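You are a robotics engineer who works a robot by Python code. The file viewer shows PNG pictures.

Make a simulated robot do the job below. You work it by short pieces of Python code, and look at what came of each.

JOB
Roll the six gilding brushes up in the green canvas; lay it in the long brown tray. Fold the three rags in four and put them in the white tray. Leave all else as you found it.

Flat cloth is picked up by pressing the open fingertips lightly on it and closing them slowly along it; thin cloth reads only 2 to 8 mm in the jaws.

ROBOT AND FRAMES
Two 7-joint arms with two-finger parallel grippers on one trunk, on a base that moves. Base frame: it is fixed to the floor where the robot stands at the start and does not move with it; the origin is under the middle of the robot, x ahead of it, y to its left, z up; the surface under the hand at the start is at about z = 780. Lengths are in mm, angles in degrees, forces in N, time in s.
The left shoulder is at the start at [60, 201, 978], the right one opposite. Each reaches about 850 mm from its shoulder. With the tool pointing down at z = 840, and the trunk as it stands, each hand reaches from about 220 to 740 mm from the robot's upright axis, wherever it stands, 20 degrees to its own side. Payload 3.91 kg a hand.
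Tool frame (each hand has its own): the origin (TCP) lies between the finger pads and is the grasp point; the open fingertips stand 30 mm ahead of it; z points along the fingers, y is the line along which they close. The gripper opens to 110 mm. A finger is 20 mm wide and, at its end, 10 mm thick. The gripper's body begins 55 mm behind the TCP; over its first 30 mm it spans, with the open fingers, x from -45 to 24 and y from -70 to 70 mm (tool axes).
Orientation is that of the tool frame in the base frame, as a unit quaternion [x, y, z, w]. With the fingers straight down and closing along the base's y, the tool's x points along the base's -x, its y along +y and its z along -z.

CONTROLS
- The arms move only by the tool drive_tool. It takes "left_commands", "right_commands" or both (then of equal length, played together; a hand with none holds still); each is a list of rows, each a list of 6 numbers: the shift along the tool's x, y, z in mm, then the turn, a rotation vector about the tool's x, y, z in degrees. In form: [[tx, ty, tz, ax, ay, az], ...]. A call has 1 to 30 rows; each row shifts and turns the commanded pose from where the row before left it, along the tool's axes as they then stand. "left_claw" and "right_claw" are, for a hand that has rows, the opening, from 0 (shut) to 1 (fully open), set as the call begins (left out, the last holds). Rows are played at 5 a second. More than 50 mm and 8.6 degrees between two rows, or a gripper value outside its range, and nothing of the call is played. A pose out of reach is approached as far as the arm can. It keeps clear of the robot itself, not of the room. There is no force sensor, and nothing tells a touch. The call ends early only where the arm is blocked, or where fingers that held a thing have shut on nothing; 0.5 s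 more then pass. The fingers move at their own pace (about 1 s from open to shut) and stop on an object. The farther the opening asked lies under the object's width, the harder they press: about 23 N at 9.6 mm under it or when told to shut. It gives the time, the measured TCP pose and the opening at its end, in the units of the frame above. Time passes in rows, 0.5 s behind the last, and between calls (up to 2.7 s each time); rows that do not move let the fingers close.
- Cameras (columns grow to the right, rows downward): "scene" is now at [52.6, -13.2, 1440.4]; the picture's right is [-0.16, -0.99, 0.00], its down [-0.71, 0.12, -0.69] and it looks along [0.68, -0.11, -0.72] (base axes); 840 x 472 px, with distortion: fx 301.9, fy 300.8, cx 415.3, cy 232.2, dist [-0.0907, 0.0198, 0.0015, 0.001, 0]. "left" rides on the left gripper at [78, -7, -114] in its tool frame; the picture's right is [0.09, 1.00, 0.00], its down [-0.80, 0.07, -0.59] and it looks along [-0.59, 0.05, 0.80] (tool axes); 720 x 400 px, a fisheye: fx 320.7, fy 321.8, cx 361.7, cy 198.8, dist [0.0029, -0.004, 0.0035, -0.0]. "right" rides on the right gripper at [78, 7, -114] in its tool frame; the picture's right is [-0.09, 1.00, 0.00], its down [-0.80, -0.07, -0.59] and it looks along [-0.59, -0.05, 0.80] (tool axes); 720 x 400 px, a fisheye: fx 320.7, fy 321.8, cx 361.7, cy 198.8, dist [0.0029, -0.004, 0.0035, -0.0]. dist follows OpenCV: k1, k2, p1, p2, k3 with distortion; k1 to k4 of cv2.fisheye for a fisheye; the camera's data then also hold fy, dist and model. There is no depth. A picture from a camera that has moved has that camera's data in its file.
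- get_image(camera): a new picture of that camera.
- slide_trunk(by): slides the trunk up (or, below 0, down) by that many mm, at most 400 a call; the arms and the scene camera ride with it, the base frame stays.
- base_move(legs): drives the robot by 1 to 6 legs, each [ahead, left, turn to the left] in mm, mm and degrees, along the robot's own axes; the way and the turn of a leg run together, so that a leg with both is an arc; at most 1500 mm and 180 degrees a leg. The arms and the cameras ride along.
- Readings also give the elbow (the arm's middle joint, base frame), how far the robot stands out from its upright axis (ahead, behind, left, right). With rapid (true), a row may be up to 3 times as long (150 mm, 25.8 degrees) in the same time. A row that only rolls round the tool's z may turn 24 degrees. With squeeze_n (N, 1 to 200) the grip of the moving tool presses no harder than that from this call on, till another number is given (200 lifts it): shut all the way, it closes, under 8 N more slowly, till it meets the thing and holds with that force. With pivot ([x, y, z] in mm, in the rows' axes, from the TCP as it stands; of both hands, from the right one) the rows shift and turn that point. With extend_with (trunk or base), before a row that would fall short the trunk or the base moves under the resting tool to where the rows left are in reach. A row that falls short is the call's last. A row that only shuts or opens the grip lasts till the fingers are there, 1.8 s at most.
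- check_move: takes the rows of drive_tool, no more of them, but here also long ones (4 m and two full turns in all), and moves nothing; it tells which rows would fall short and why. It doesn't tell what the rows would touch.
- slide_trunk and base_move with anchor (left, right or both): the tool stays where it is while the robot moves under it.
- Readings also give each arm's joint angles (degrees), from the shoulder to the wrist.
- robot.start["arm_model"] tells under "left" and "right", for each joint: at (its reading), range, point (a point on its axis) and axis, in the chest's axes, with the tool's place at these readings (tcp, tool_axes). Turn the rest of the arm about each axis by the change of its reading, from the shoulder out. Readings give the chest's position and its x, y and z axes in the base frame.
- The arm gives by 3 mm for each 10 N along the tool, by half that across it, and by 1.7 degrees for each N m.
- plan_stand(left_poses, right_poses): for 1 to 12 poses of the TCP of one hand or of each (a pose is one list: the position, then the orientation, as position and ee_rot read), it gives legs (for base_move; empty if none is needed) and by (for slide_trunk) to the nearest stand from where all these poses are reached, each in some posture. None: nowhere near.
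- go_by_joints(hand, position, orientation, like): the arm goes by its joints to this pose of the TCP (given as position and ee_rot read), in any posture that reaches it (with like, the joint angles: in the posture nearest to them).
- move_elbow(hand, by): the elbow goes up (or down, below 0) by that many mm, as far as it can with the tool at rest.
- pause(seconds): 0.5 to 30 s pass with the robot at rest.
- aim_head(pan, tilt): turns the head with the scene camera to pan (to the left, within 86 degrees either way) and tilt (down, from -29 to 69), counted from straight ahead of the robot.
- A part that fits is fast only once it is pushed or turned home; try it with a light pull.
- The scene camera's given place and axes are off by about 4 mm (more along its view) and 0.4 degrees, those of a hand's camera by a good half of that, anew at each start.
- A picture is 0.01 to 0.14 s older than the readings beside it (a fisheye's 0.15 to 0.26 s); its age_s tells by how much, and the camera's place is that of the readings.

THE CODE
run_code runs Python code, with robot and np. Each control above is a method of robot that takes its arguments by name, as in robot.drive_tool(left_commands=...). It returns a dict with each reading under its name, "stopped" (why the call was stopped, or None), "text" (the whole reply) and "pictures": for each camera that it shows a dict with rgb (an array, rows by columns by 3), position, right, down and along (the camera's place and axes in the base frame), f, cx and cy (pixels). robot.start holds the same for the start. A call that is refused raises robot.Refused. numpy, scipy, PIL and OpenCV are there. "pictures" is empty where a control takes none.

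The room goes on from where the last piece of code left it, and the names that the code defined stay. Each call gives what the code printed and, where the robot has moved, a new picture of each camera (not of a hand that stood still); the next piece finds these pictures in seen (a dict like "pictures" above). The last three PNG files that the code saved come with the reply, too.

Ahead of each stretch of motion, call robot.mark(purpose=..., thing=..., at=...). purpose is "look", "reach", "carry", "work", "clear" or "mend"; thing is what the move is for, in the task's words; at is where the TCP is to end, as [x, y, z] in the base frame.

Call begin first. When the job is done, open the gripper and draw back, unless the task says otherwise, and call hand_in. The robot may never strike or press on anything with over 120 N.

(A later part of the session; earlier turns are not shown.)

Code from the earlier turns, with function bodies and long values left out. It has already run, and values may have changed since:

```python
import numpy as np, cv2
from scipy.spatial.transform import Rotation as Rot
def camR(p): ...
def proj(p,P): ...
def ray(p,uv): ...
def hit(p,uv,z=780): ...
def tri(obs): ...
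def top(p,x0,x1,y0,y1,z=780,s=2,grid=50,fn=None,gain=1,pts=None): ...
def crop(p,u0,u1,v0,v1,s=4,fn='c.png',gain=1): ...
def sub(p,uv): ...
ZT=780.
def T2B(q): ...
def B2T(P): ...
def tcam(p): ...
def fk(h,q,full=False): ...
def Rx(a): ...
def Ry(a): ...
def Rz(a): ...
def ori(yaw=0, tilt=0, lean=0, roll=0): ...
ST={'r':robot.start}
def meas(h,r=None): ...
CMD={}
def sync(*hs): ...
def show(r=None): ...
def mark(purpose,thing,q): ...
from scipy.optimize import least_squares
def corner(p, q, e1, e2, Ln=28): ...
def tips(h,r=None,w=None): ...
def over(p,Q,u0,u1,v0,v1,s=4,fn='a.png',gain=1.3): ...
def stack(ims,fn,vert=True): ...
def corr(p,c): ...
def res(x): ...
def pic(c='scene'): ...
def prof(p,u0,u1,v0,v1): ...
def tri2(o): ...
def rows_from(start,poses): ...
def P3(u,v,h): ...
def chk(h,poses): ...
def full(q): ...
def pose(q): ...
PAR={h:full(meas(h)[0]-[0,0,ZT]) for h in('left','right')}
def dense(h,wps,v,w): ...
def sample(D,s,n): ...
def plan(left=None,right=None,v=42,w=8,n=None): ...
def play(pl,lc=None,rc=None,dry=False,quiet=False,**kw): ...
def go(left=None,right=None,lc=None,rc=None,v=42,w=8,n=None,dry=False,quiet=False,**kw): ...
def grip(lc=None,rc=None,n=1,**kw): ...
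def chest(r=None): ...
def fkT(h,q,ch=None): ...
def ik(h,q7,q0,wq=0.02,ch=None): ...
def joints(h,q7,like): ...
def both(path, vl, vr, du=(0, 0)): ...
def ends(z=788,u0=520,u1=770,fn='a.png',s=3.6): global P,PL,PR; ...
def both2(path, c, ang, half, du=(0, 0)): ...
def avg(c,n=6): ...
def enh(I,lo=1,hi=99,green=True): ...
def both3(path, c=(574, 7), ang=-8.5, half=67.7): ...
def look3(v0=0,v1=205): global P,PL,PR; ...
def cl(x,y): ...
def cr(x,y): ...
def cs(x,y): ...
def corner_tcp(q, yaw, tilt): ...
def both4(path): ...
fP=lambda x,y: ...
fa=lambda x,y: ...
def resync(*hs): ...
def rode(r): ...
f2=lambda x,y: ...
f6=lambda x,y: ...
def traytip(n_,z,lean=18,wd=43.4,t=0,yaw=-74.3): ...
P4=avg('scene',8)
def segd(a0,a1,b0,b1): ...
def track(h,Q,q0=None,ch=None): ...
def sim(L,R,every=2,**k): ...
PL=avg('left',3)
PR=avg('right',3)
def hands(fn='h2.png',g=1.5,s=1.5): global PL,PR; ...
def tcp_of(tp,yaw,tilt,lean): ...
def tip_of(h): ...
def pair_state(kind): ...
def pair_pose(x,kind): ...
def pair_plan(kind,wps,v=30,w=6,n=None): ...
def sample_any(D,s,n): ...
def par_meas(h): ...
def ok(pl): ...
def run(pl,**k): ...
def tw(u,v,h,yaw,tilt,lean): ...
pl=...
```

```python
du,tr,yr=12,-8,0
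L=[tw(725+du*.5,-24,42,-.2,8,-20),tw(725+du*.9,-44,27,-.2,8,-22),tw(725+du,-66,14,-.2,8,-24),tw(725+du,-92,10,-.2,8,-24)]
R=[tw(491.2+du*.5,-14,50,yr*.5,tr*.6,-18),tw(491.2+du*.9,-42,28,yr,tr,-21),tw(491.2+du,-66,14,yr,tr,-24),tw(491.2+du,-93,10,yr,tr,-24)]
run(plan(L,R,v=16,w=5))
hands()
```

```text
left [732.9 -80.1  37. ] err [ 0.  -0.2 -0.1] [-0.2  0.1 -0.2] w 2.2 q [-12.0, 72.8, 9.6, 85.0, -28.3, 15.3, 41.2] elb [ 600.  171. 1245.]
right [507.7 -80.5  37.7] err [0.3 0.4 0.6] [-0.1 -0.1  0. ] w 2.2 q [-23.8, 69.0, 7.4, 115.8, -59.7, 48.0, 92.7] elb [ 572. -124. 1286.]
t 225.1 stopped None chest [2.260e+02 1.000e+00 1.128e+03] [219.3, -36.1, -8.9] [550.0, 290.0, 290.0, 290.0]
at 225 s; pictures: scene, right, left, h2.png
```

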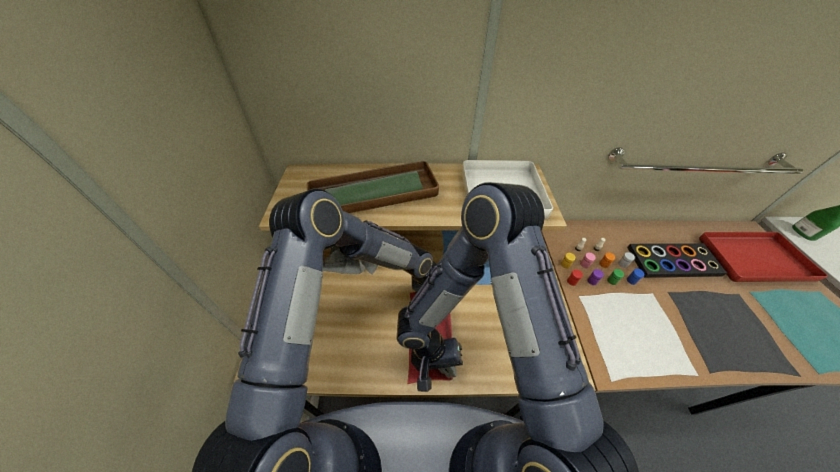

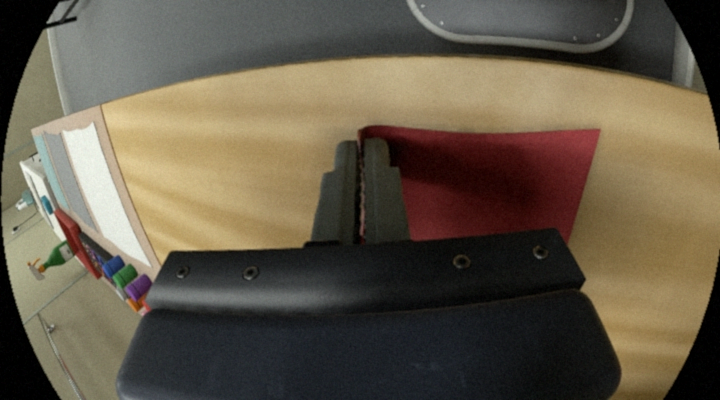

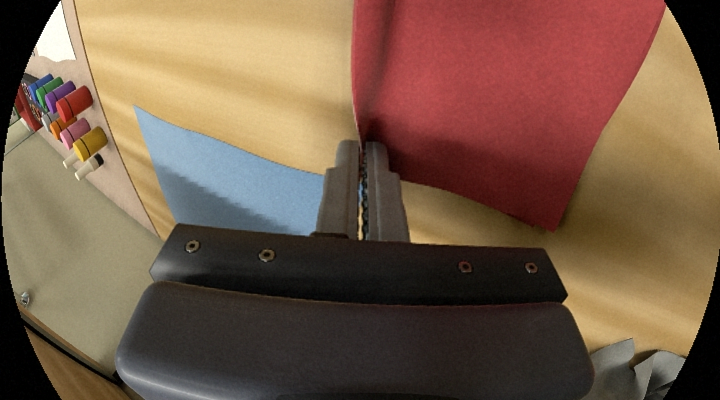

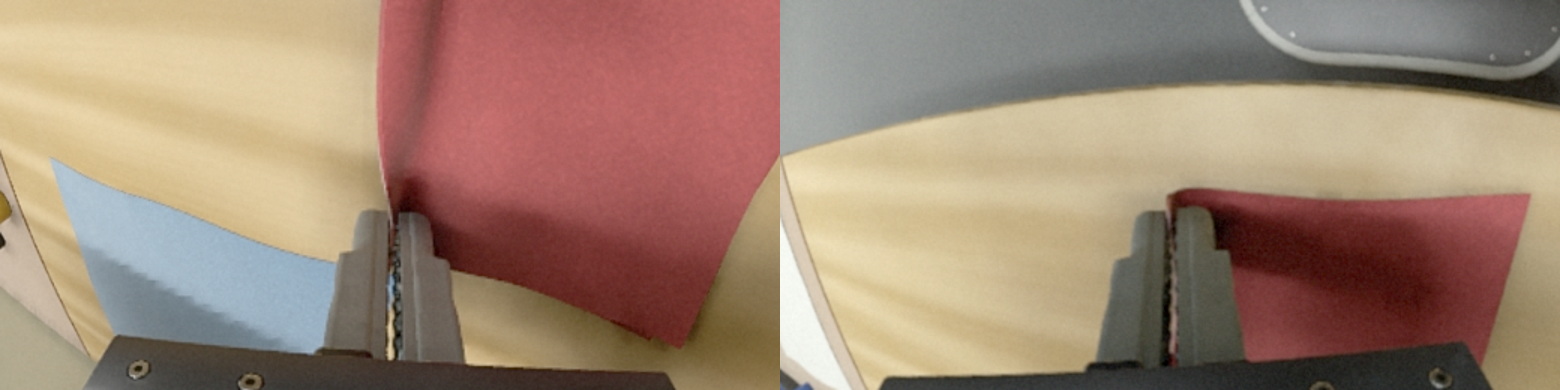

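```python
L=[tw(737,-97,9,-.2,8,0),tw(737,-103,10,-.2,8,26)]
R=[tw(503.2,-98,9,0,-8,0),tw(503.2,-104,10,0,-8,26)]
run(plan(L,R,v=16,w=8),quiet=True)
mark('clear','red rag',(690,-120,110))
L=[tw(737,-106,12,-.2,8,26)];R=[tw(503.2,-107,12,0,-8,26)]
run(plan(L,R,n=2),lc=18,rc=18,quiet=True)
L=[tw(735,-124,22,-.2,8,24),tw(722,-120,70,-12,8,12)];R=[tw(505,-125,22,0,-8,24),tw(525,-150,70,14,-4,14)]
run(plan(L,R,v=20))
hands()
P=avg('scene',3);top(P,440,790,-250,150,z=783,s=2.2,grid=50,gain=1.3,fn='g.png')
```

```text
left [ 716.3 -125.6   98.3] err [-0.4 -0.4 -0.8] [ 0.1  0.  -0.1] w 18.0 q [-41.7, 75.7, -4.4, 69.0, -32.9, 52.0, 50.0] elb [ 528.   25. 1281.]
right [ 528.6 -156.2   99.5] err [-0.1  0.3  0.5] [-0.2 -0.2  0.1] w 18.0 q [28.9, 44.4, 29.7, 130.6, -63.3, 32.4, 41.9] elb [ 490. -392. 1316.]
t 230.5 stopped None chest [ 2.260e+02 -1.000e+00  1.128e+03] [219.3, -36.1, -8.9] [530.0, 290.0, 300.0, 470.0]
at 230 s; pictures: scene, right, left, h2.png, g.png
```

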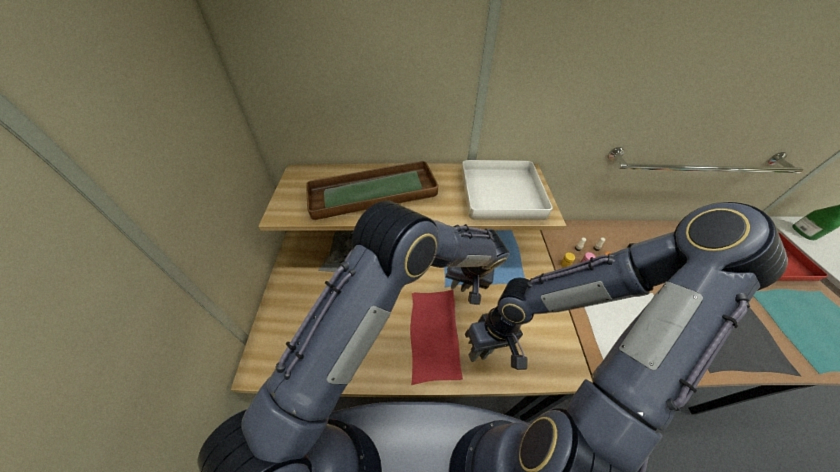

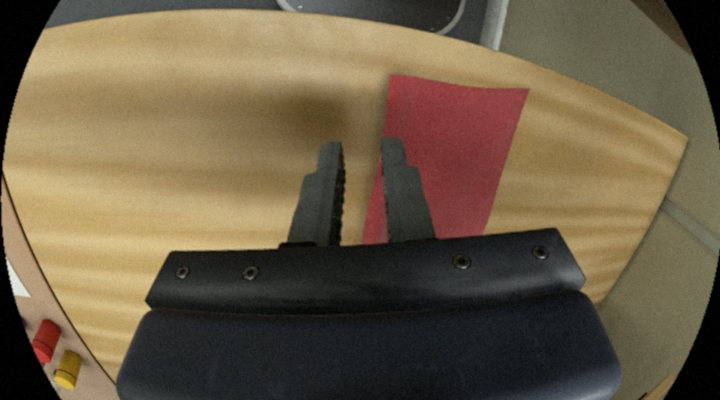

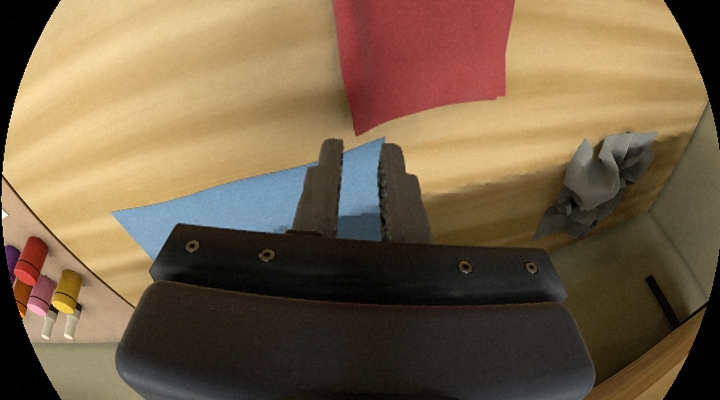

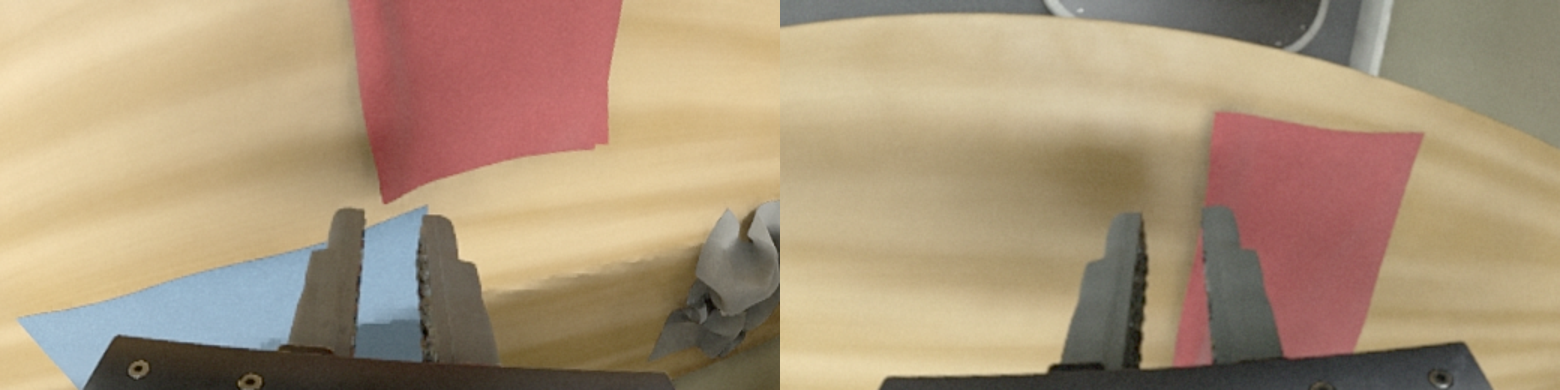

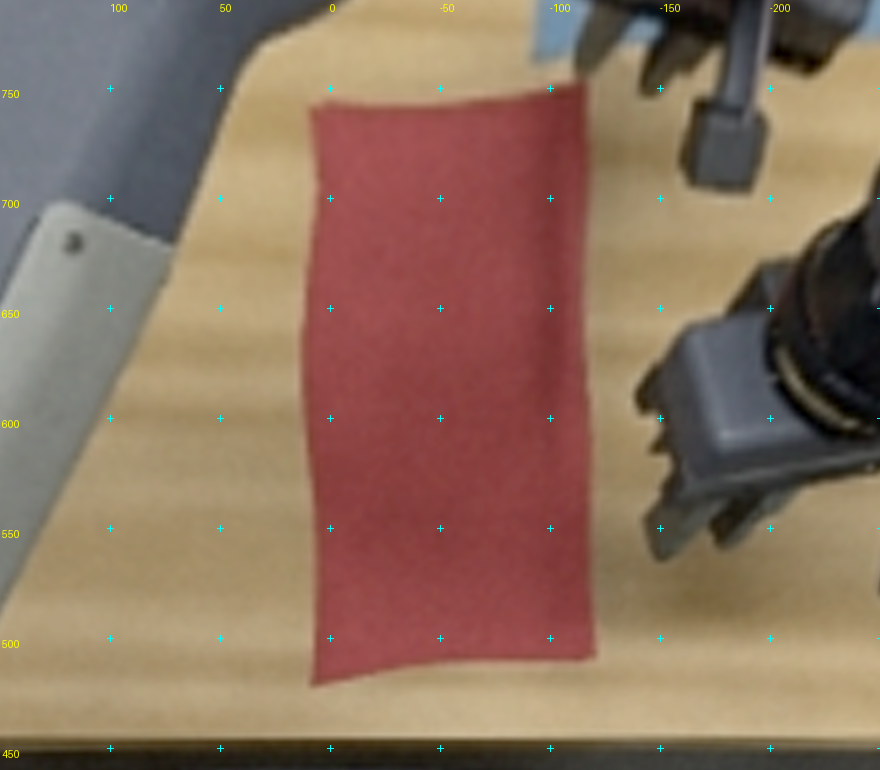

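```python
stack([top(PL,640,790,-160,50,z=784,s=3,grid=20,gain=1.3),top(PR,450,600,-160,50,z=784,s=3,grid=20,gain=1.3)],'g.png',vert=False)
def cw(u,v,h,yaw,tilt,lean=0):
    R=ori(yaw,tilt,lean);return (*(np.array([u,v,h],float)-R@[9.4*np.sign(tilt),0,30]),yaw,tilt,lean)
def simpl(pl,every=2,q0=None):
    N=len(next(iter(pl.values())))
    T={h:track(h,pl[h] if h in pl else [PAR[h]]*N,None if q0 is None else q0[h]) for h in('left','right')}
    for i in sorted(set(list(range(0,N,every))+[N-1])):
        ch={h:[T[h][i][2][2][1],T[h][i][2][2][3],T[h][i][2][2][5],T[h][i][2][0]] for h in T}
        d=[[segd(ch['left'][a_],ch['left'][a_+1],ch['right'][b_],ch['right'][b_+1]) for b_ in range(3)] for a_ in range(3)]
        print(i,*[f"{h[0]} q{T[h][i][0].round().astype(int).tolist()} e{T[h][i][1]:.0f} elb{ch[h][1].round().astype(int).tolist()} wr{ch[h][2].round().astype(int).tolist()}" for h in T],'gap',round(np.min(d)))
    return {h:T[h][-1][0] for h in T}
def chain(fs):
    # plans played one after the other, on paper
    keep={h:PAR[h].copy() for h in PAR};out=[]
    try:
        for f in fs:
            p=f();out.append(p)
            for h in p: PAR[h]=p[h][-1].copy()
    finally:
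        PAR.update(keep)
    return {h:np.concatenate([p[h] if h in p else np.tile(keep[h],(len(next(iter(p.values()))),1)) for p in out]) for h in keep}
TL=22
f1=lambda:plan([(680,-40,110,-45,12,4),cw(612,-8,55,-93,TL),cw(612,-8,0,-93,TL)],[(560,-165,105,50,2,5),cw(619,-108,55,87,8),cw(619,-108,0,87,8)])
f2_=lambda:pair_plan('V',[dict(h=60),dict(u=630,v=-80,h=200,a=0),dict(u=690,v=-150,h=385,lean=25),dict(u=830,v=-222,h=430,lean=48),dict(u=950,v=-232,h=395,lean=56),dict(u=998,h=368,lean=57)],v=40,w=7)
f3=lambda:pair_plan('V',[dict(u=960,h=333,lean=48),dict(u=920,h=296,lean=37),dict(u=878,h=260,lean=26)],v=20)
big=chain([f1,f2_,f3]);simpl(big,3);print(ok(big))
```

```text
0 l q[-40, 73, -4, 74, -35, 48, 47] e0 elb[531, 38, 1295] wr[673, -139, 1081] r q[29, 45, 30, 130, -63, 34, 39] e0 elb[491, -394, 1315] wr[556, -198, 1080] gap 130
3 l q[-31, 61, -1, 95, -44, 30, 31] e0 elb[537, 112, 1336] wr[647, -44, 1090] r q[27, 45, 32, 129, -69, 39, 26] e0 elb[496, -386, 1318] wr[563, -186, 1088] gap 165
6 l q[-21, 56, 5, 106, -52, 21, 12] e0 elb[545, 171, 1343] wr[628, 12, 1087] r q[26, 46, 33, 126, -73, 41, 11] e0 elb[503, -384, 1311] wr[575, -177, 1089] gap 163
9 l q[-6, 55, 17, 111, -56, 19, -11] e0 elb[561, 238, 1321] wr[617, 53, 1076] r q[23, 52, 36, 121, -75, 43, -6] e0 elb[528, -374, 1288] wr[600, -150, 1083] gap 119
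12 l q[2, 64, 18, 110, -61, 16, -25] e0 elb[588, 258, 1267] wr[616, 71, 1019] r q[21, 62, 32, 114, -83, 40, -12] e0 elb[564, -357, 1238] wr[618, -131, 1030] gap 98
15 l q[3, 59, 23, 112, -58, 21, -28] e0 elb[575, 275, 1286] wr[616, 71, 1054] r q[21, 58, 36, 116, -77, 43, -15] e0 elb[549, -364, 1262] wr[618, -131, 1066] gap 98
18 l q[8, 49, 41, 108, -43, 42, -39] e0 elb[538, 307, 1326] wr[638, 54, 1172] r q[27, 42, 51, 116, -57, 55, -24] e0 elb[483, -386, 1330] wr[622, -147, 1185] gap 98
21 l q[3, 40, 49, 99, -37, 53, -40] e0 elb[504, 298, 1367] wr[636, 28, 1286] r q[35, 27, 64, 110, -44, 64, -36] e0 elb[406, -389, 1382] wr[616, -174, 1299] gap 98
24 l q[-8, 35, 48, 91, -47, 52, -35] e0 elb[479, 269, 1397] wr[612, -11, 1365] r q[52, 9, 73, 106, -38, 55, -51] e0 elb[317, -358, 1427] wr[588, -212, 1376] gap 98
27 l q[-18, 45, 40, 75, -64, 44, -35] e0 elb[512, 211, 1379] wr[661, -63, 1364] r q[49, 17, 66, 97, -56, 42, -52] e0 elb[347, -383, 1407] wr[633, -263, 1372] gap 98
30 l q[-19, 60, 37, 55, -71, 35, -45] e0 elb[562, 169, 1321] wr[754, -76, 1316] r q[34, 34, 53, 83, -78, 35, -44] e0 elb[440, -399, 1355] wr[725, -276, 1322] gap 97
33 l q[-19, 76, 43, 31, -66, 35, -65] e0 elb[594, 126, 1245] wr[830, -77, 1268] r q[26, 48, 48, 67, -85, 33, -47] e0 elb[509, -386, 1301] wr[800, -277, 1274] gap 97
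36 l q[-18, 73, 42, 39, -65, 39, -59] e0 elb[593, 141, 1256] wr[814, -80, 1260] r q[29, 47, 50, 72, -79, 39, -50] e0 elb[498, -397, 1304] wr[785, -280, 1268] gap 97
39 l q[-17, 73, 43, 44, -60, 48, -56] e0 elb[594, 147, 1255] wr[802, -85, 1250] r q[32, 47, 52, 75, -70, 48, -55] e0 elb[491, -407, 1300] wr[776, -285, 1259] gap 98
42 l q[-16, 73, 44, 46, -57, 54, -54] e0 elb[597, 149, 1250] wr[797, -90, 1237] r q[34, 47, 53, 77, -64, 55, -57] e0 elb[489, -413, 1295] wr[772, -290, 1248] gap 98
True
at 230 s; pictures: scene, g.png
```

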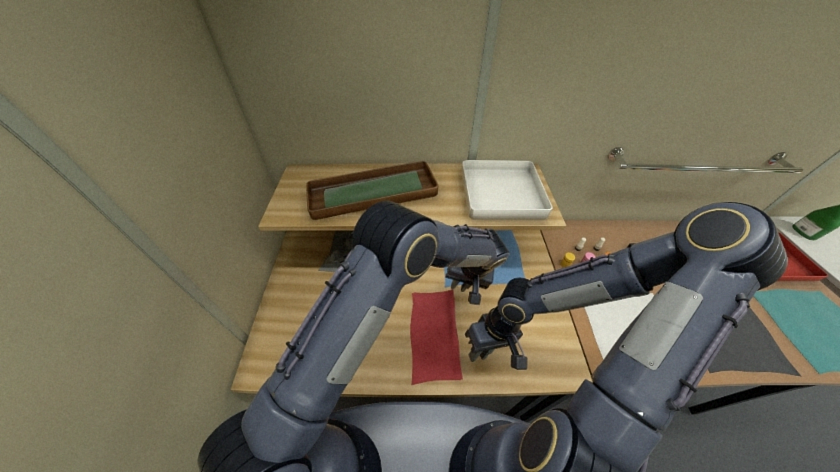

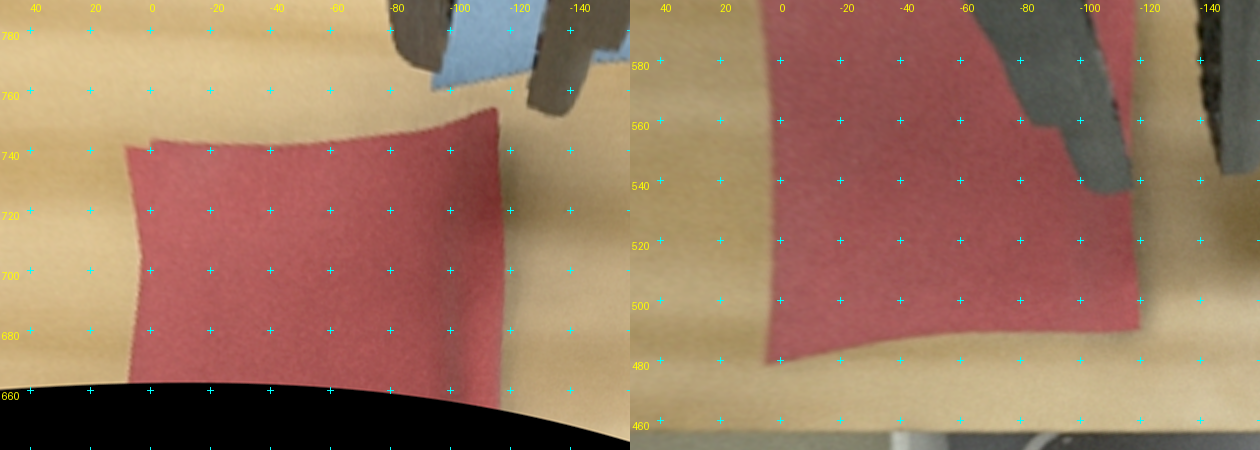

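```python
mark('reach','red rag',(615,-60,30))
run(plan([(680,-40,110,-45,12,4),cw(614.7,-13,50,-88.6,TL),cw(614.7,-13,0.3,-88.6,TL)],[(560,-165,105,52,2,5),cw(616.6,-109,50,91.4,8),cw(616.6,-109,0.3,91.4,8)]),lc=38,rc=38)
hands('h1.png')
grip(lc=0,rc=0,squeeze_n=7)
hands()
```

```text
left [614.3 -10.1  32.9] err [-0.3  0.4  1.3] [-0.1 -0.2  0. ] w 38.1 q [-4.6, 64.9, 11.0, 110.0, -62.2, 9.1, -17.5] elb [ 590.  226. 1271.]
right [ 616.1 -102.9   32.8] err [-0.4  1.   1.5] [-0.1 -0.3  0.3] w 38.1 q [20.8, 64.2, 30.5, 113.6, -85.3, 39.4, -15.5] elb [ 567. -355. 1229.]
t 233.5 stopped None chest [ 226.    0. 1128.] [219.3, -36.1, -8.9] [450.0, 290.0, 300.0, 430.0]
left [614.4 -10.   33. ] err [-0.2  0.5  1.4] [-0.5 -0.2 -0.3] w 4.1 q [-4.0, 65.0, 11.4, 110.0, -62.3, 9.1, -18.2] elb [ 590.  229. 1270.]
right [ 617.  -102.5   32.8] err [0.5 1.4 1.5] [ 0.1 -0.4  0.1] w 2.0 q [20.8, 64.2, 30.4, 113.6, -85.5, 39.1, -15.2] elb [ 567. -355. 1229.]
t 236.5 stopped None chest [ 226.    0. 1128.] [219.3, -36.1, -8.9] [450.0, 290.0, 300.0, 430.0]
at 237 s; pictures: scene, right, left, h1.png, h2.png
```

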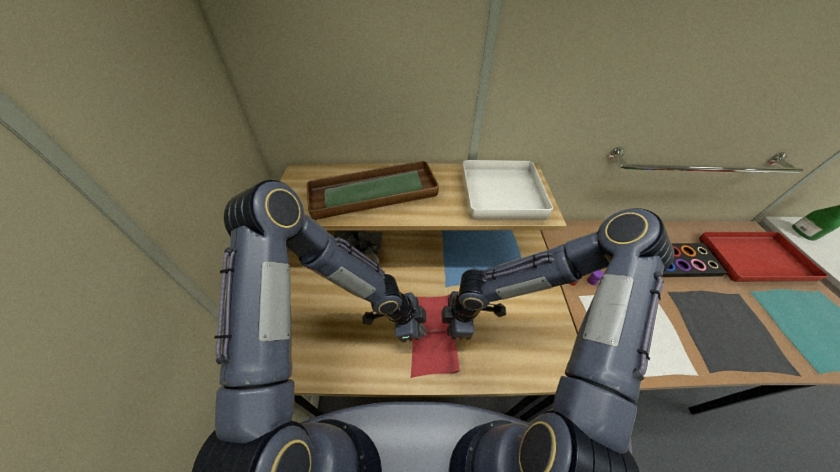

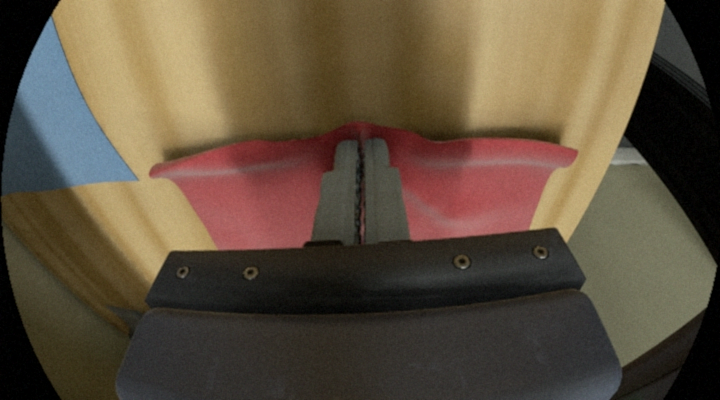

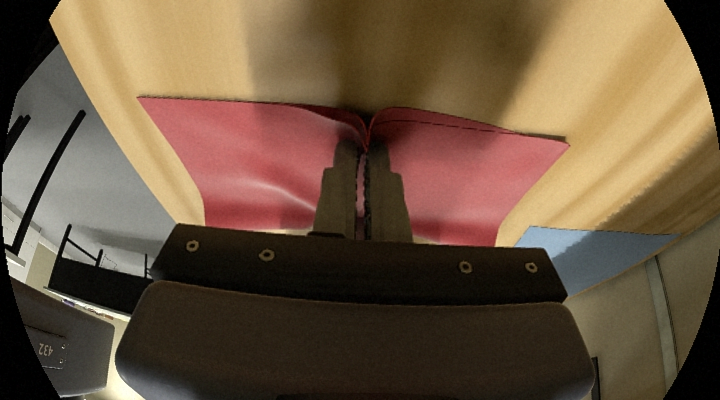

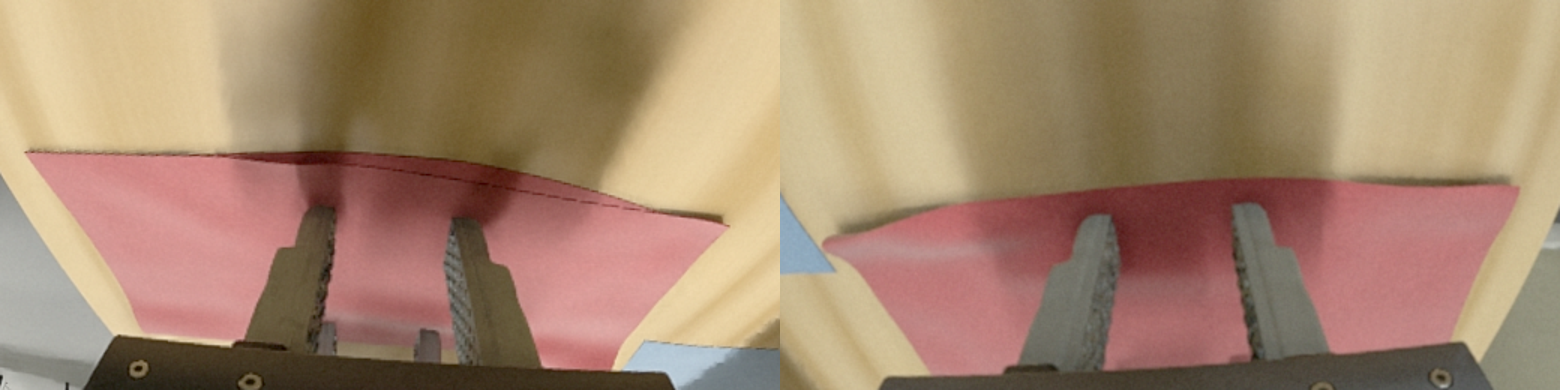

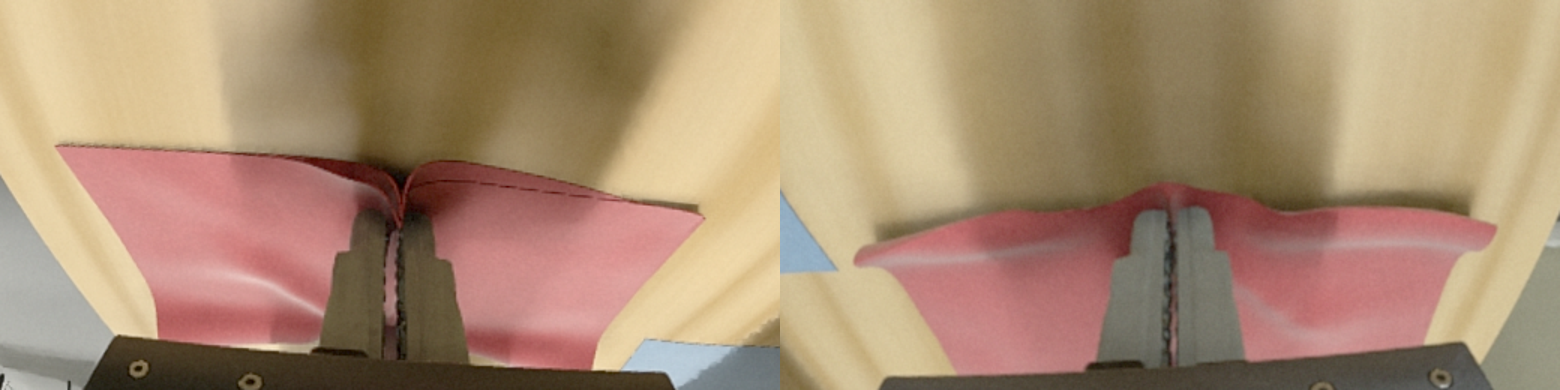

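```python
mark('work','red rag',(630,-80,230))
print(pair_state('V').round(1))
run(pair_plan('V',[dict(h=60,dh=0),dict(u=630,v=-75,h=200,a=0)],v=26),squeeze_n=13)
hands(s=1.5)
P=avg('scene',3);crop(P,370,510,270,380,6,'c.png',1.3)
```

```text
[615.6 -60.7   2.7   1.1  39.    0.   22.    8.    1.1 -89.7  90.3]
left [629.6 -24.2 227.4] err [-0.3  0.6 -0.4] [ 0.  -0.2 -0.1] w 2.7 q [5.5, 44.2, 41.2, 108.8, -41.2, 41.4, -30.5] elb [ 520.  306. 1348.]
right [ 629.2 -116.8  230.4] err [-0.9  1.4  0.7] [-0.3 -0.3  0.2] w 1.9 q [27.7, 39.3, 54.7, 113.3, -51.8, 59.7, -35.2] elb [ 472. -385. 1340.]
t 239.3 stopped None chest [ 226.    0. 1128.] [219.3, -36.1, -8.9] [460.0, 290.0, 380.0, 460.0]
at 240 s; pictures: scene, right, left, h2.png, c.png
```

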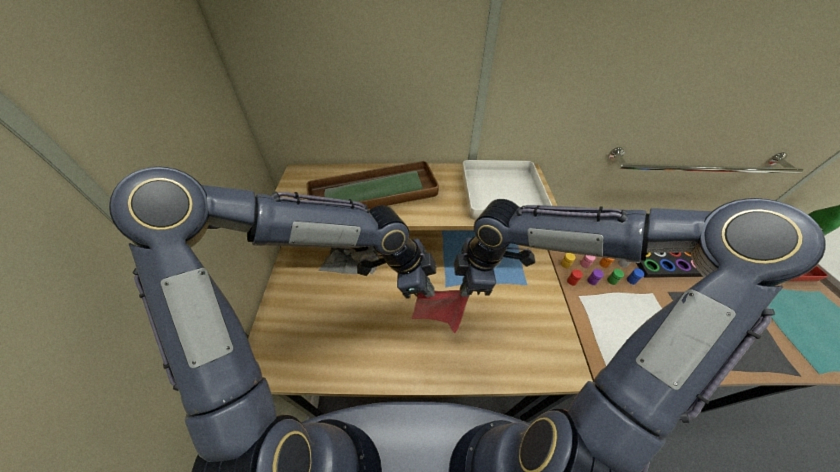

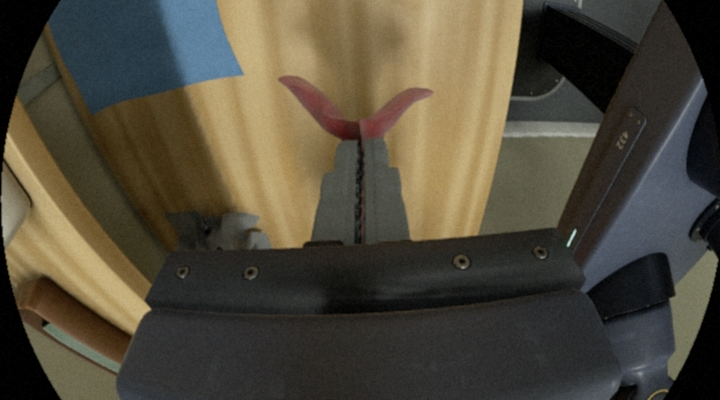

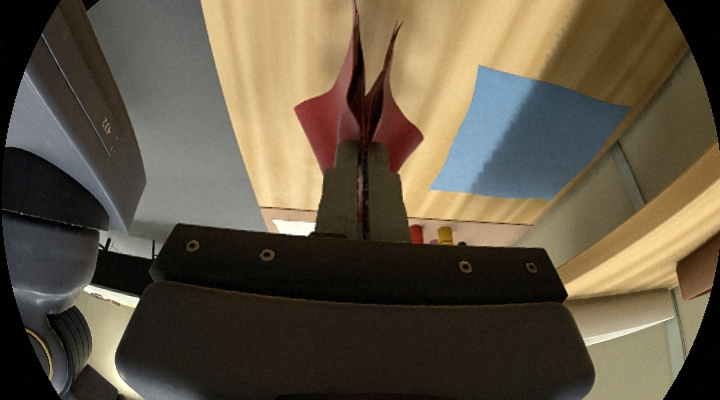

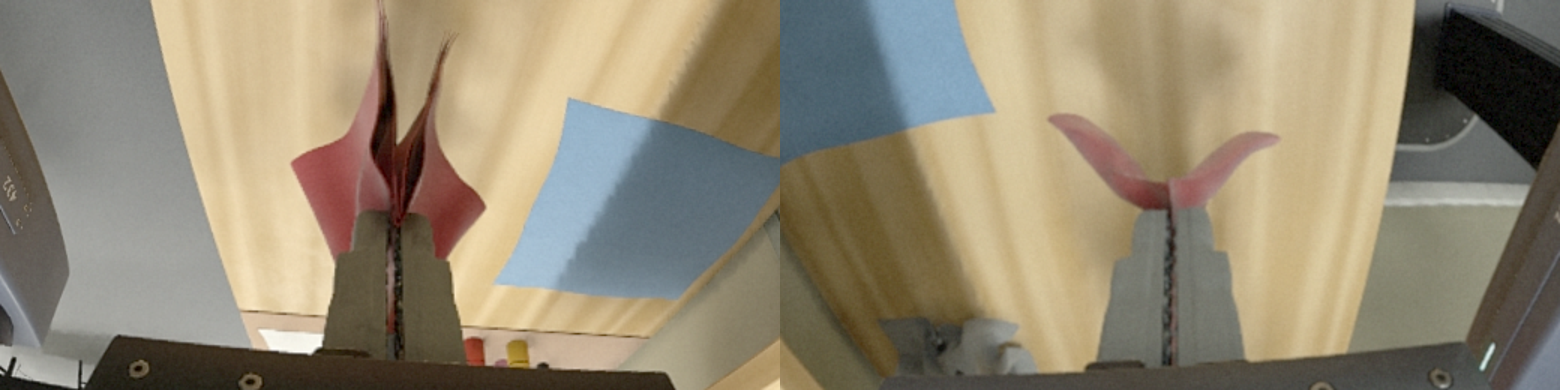

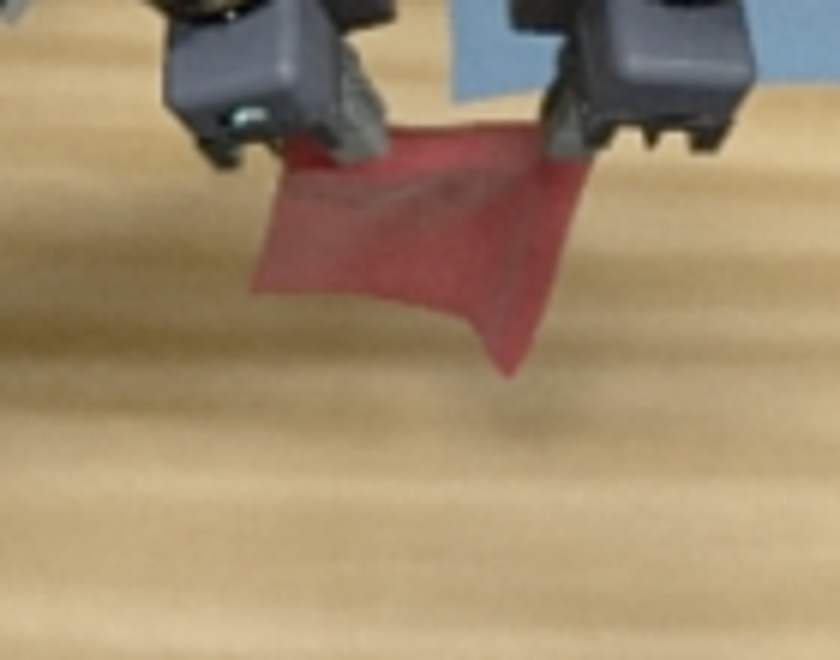

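```python
print(tri([(PR,(280,77)),(PL,(424,137))])[0].round(),tri([(PR,(433,92)),(PL,(295,105))])[0].round())
mark('carry','red rag',(958,-244,290))
keep={h:PAR[h].copy() for h in PAR};t0={h:meas(h) for h in PAR}
r=robot.base_move(legs=[[0,-185,0]])
def rode2(r,t0):
    # the commanded poses ride along with the robot
    ST['r']=r
    d=np.mean([meas(h)[0]-t0[h][0] for h in PAR],0)
    for h in PAR:
        p,R=meas(h);dR=Rot.from_matrix(R@t0[h][1].T).as_rotvec()
        PAR[h][:3]+=p-t0[h][0];PAR[h][3]+=np.degrees(dR[2]);CMD[h]=pose(PAR[h])
    show()
rode2(r,t0)
P=avg('scene',4);stack([top(P,760,1070,-420,-60,z=1068,s=2.4,grid=50,gain=1.0),top(P4,760,1070,-420,-60,z=1068,s=2.4,grid=50,gain=1.0)],'g.png',vert=False)
```

```text
[ 692. -121.  879.] [574. -97. 877.]
left [ 628.9 -213.6  226.7] err [-0.3  0.6 -0.4] [-0.1 -0.2 -0.1] w 2.7 q [5.5, 44.3, 41.2, 108.8, -41.2, 41.3, -30.5] elb [ 519.  117. 1348.]
right [ 628.2 -306.3  230.2] err [-0.9  1.4  0.7] [-0.2 -0.3  0.2] w 1.9 q [27.7, 39.3, 54.6, 113.3, -51.8, 59.7, -35.2] elb [ 471. -574. 1340.]
t 241.9 stopped None chest [ 226. -189. 1128.] [191.2, -219.3, -8.7] [460.0, 290.0, 380.0, 460.0]
at 242 s; pictures: scene, right, left, g.png
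```

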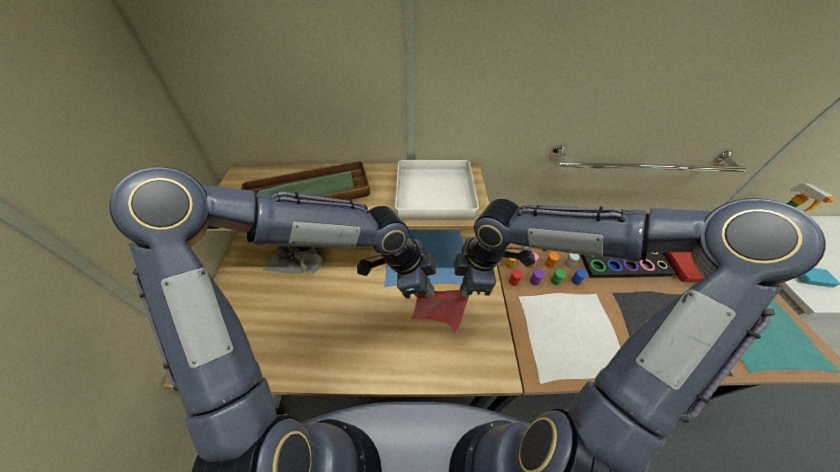

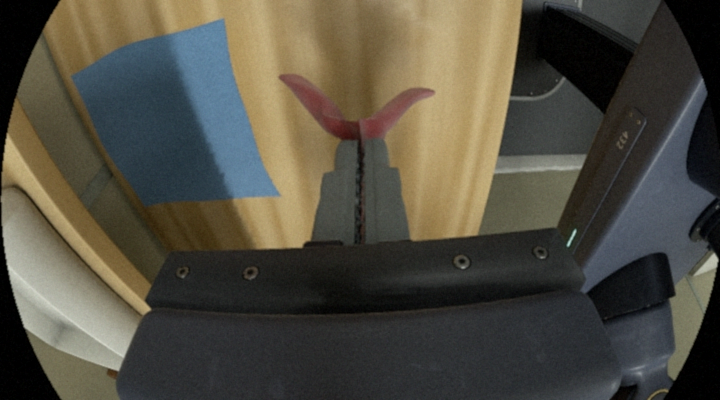

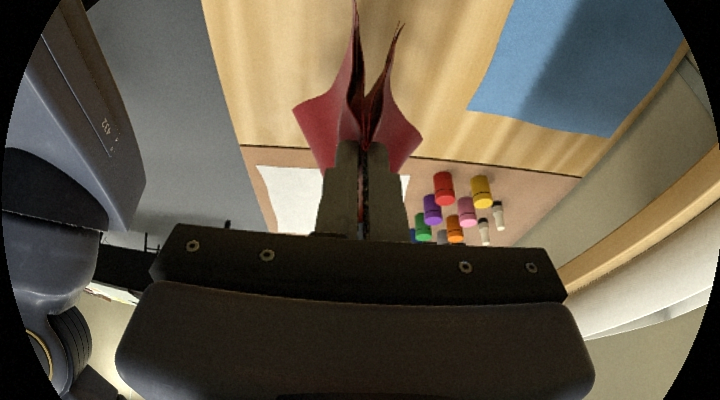

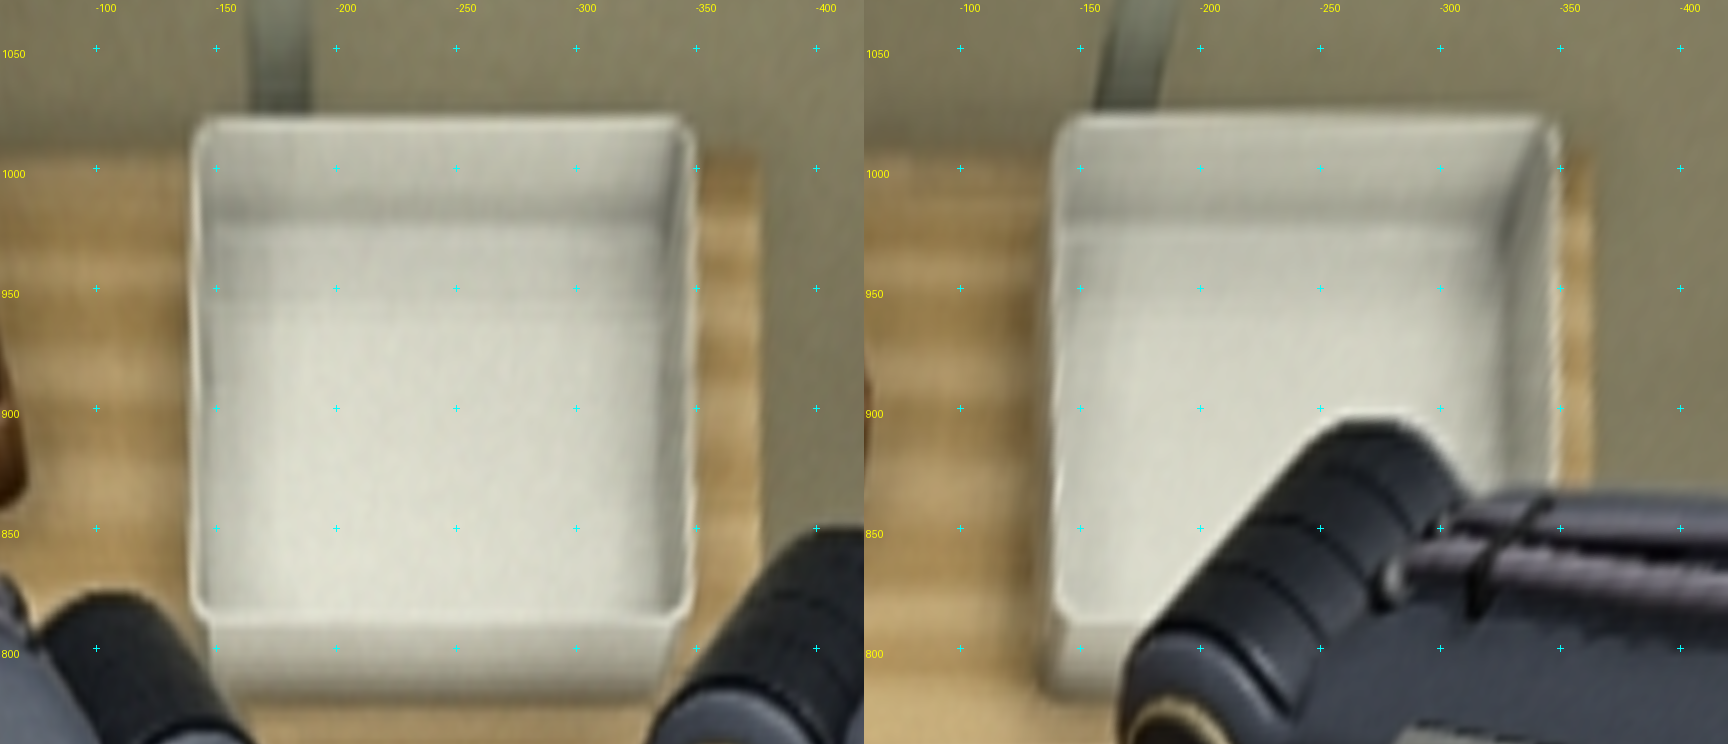

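```python
print(pair_state('V').round(1))
pl=pair_plan('V',[dict(u=655,v=-260,h=300,a=0),dict(u=715,v=-254,h=361),dict(u=790,v=-252,h=362,lean=2),dict(u=855,h=352,lean=8)],v=28)
run(pl)
hands(s=1.5)
P=avg('scene',3);crop(P,370,510,130,250,6,'c.png',1.0)
```

```text
[ 6.292e+02 -2.645e+02  1.996e+02 -2.000e-01  3.900e+01  0.000e+00
  2.200e+01  8.000e+00 -2.000e-01 -8.970e+01  9.040e+01]
left [ 850.4 -201.   380. ] err [-0.7  0.8  0.7] [-0.2 -0.1 -0.3] w 2.7 q [-4.4, 56.8, 44.0, 47.5, -38.5, 78.1, -56.9] elb [ 566.   55. 1310.]
right [ 849.7 -292.2  383.3] err [-1.2  3.   1.6] [-0.1 -0.3  0.3] w 1.9 q [4.2, 54.0, 52.2, 49.8, -54.2, 89.6, -60.1] elb [ 554. -478. 1308.]
t 246.3 stopped None chest [ 227. -188. 1128.] [191.2, -219.3, -8.7] [680.0, 290.0, 320.0, 370.0]
at 246 s; pictures: scene, right, left, h2.png, c.png
```

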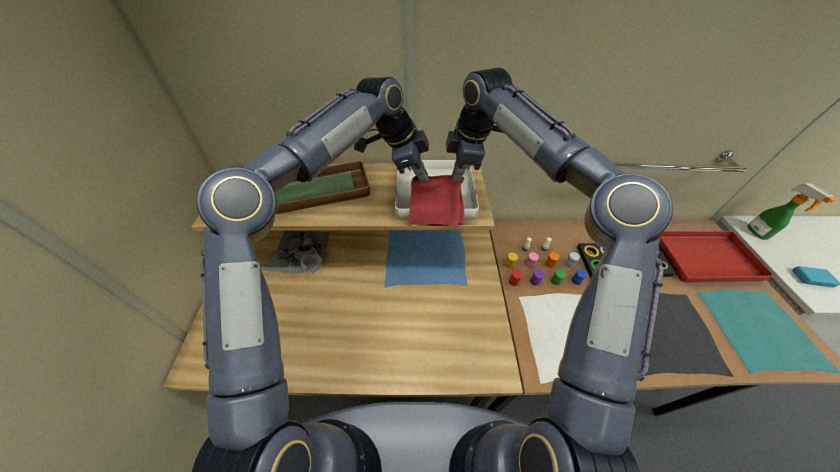

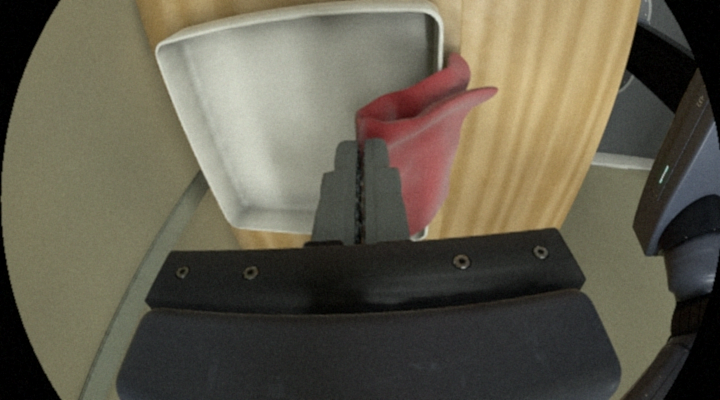

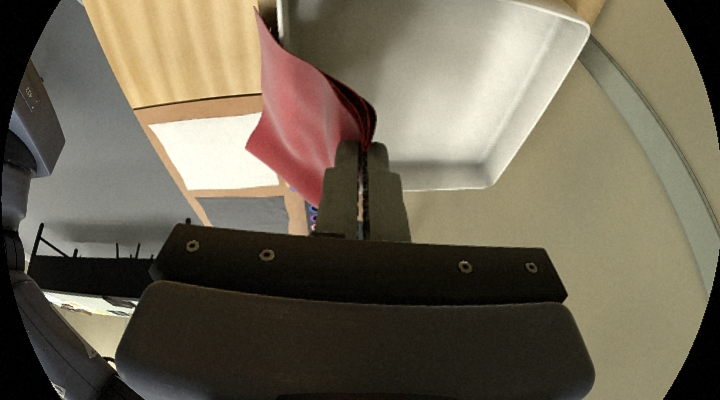

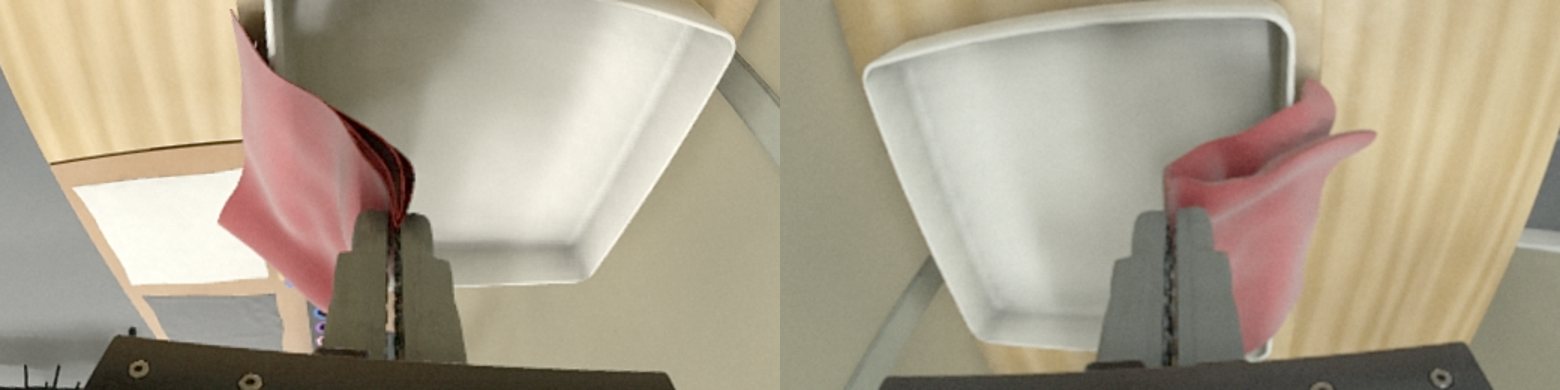

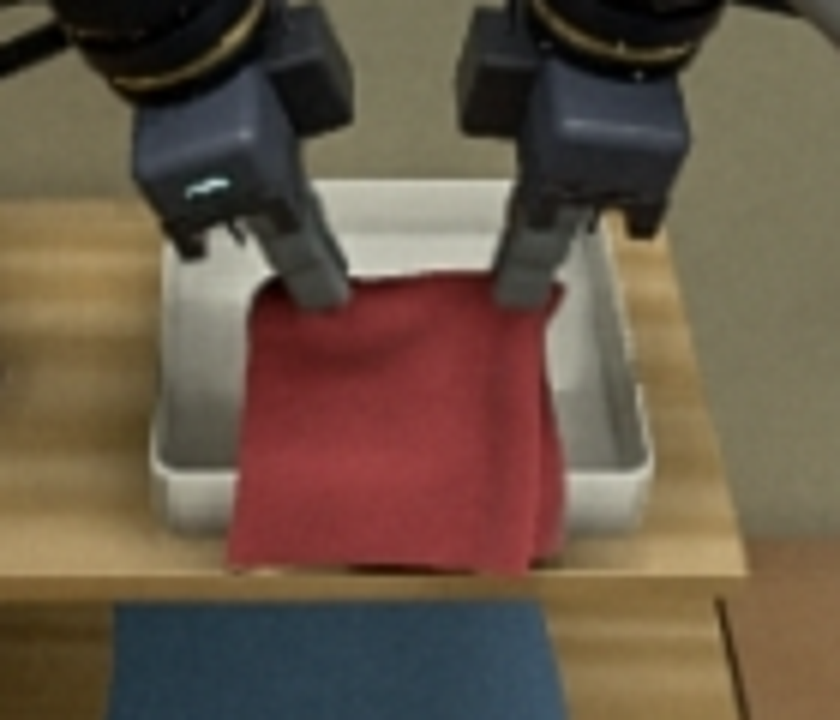

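```python
pl=pair_plan('V',[dict(u=890,h=324,lean=13),dict(u=922,h=292,lean=18),dict(u=948,h=272,lean=20),dict(u=969,h=264)],v=16)
run(pl)
hands(s=1.5)
P=avg('scene',3);crop(P,370,510,130,250,6,'c.png',1.0)
```

```text
left [ 958.2 -202.   292.7] err [-1.2 -0.2  2.8] [-0.2 -0.1 -0.3] w 3.1 q [-7.2, 73.7, 40.4, 26.7, -43.7, 66.9, -71.5] elb [ 606.    5. 1232.]
right [ 957.1 -292.1  295.1] err [-1.8  3.2  2.9] [-0.1 -0.4  0.3] w 2.0 q [1.7, 68.8, 48.5, 34.6, -63.2, 73.0, -69.2] elb [ 597. -442. 1241.]
t 249.0 stopped None chest [ 226. -188. 1129.] [191.2, -219.3, -8.7] [770.0, 290.0, 290.0, 330.0]
at 249 s; pictures: scene, right, left, h2.png, c.png
```

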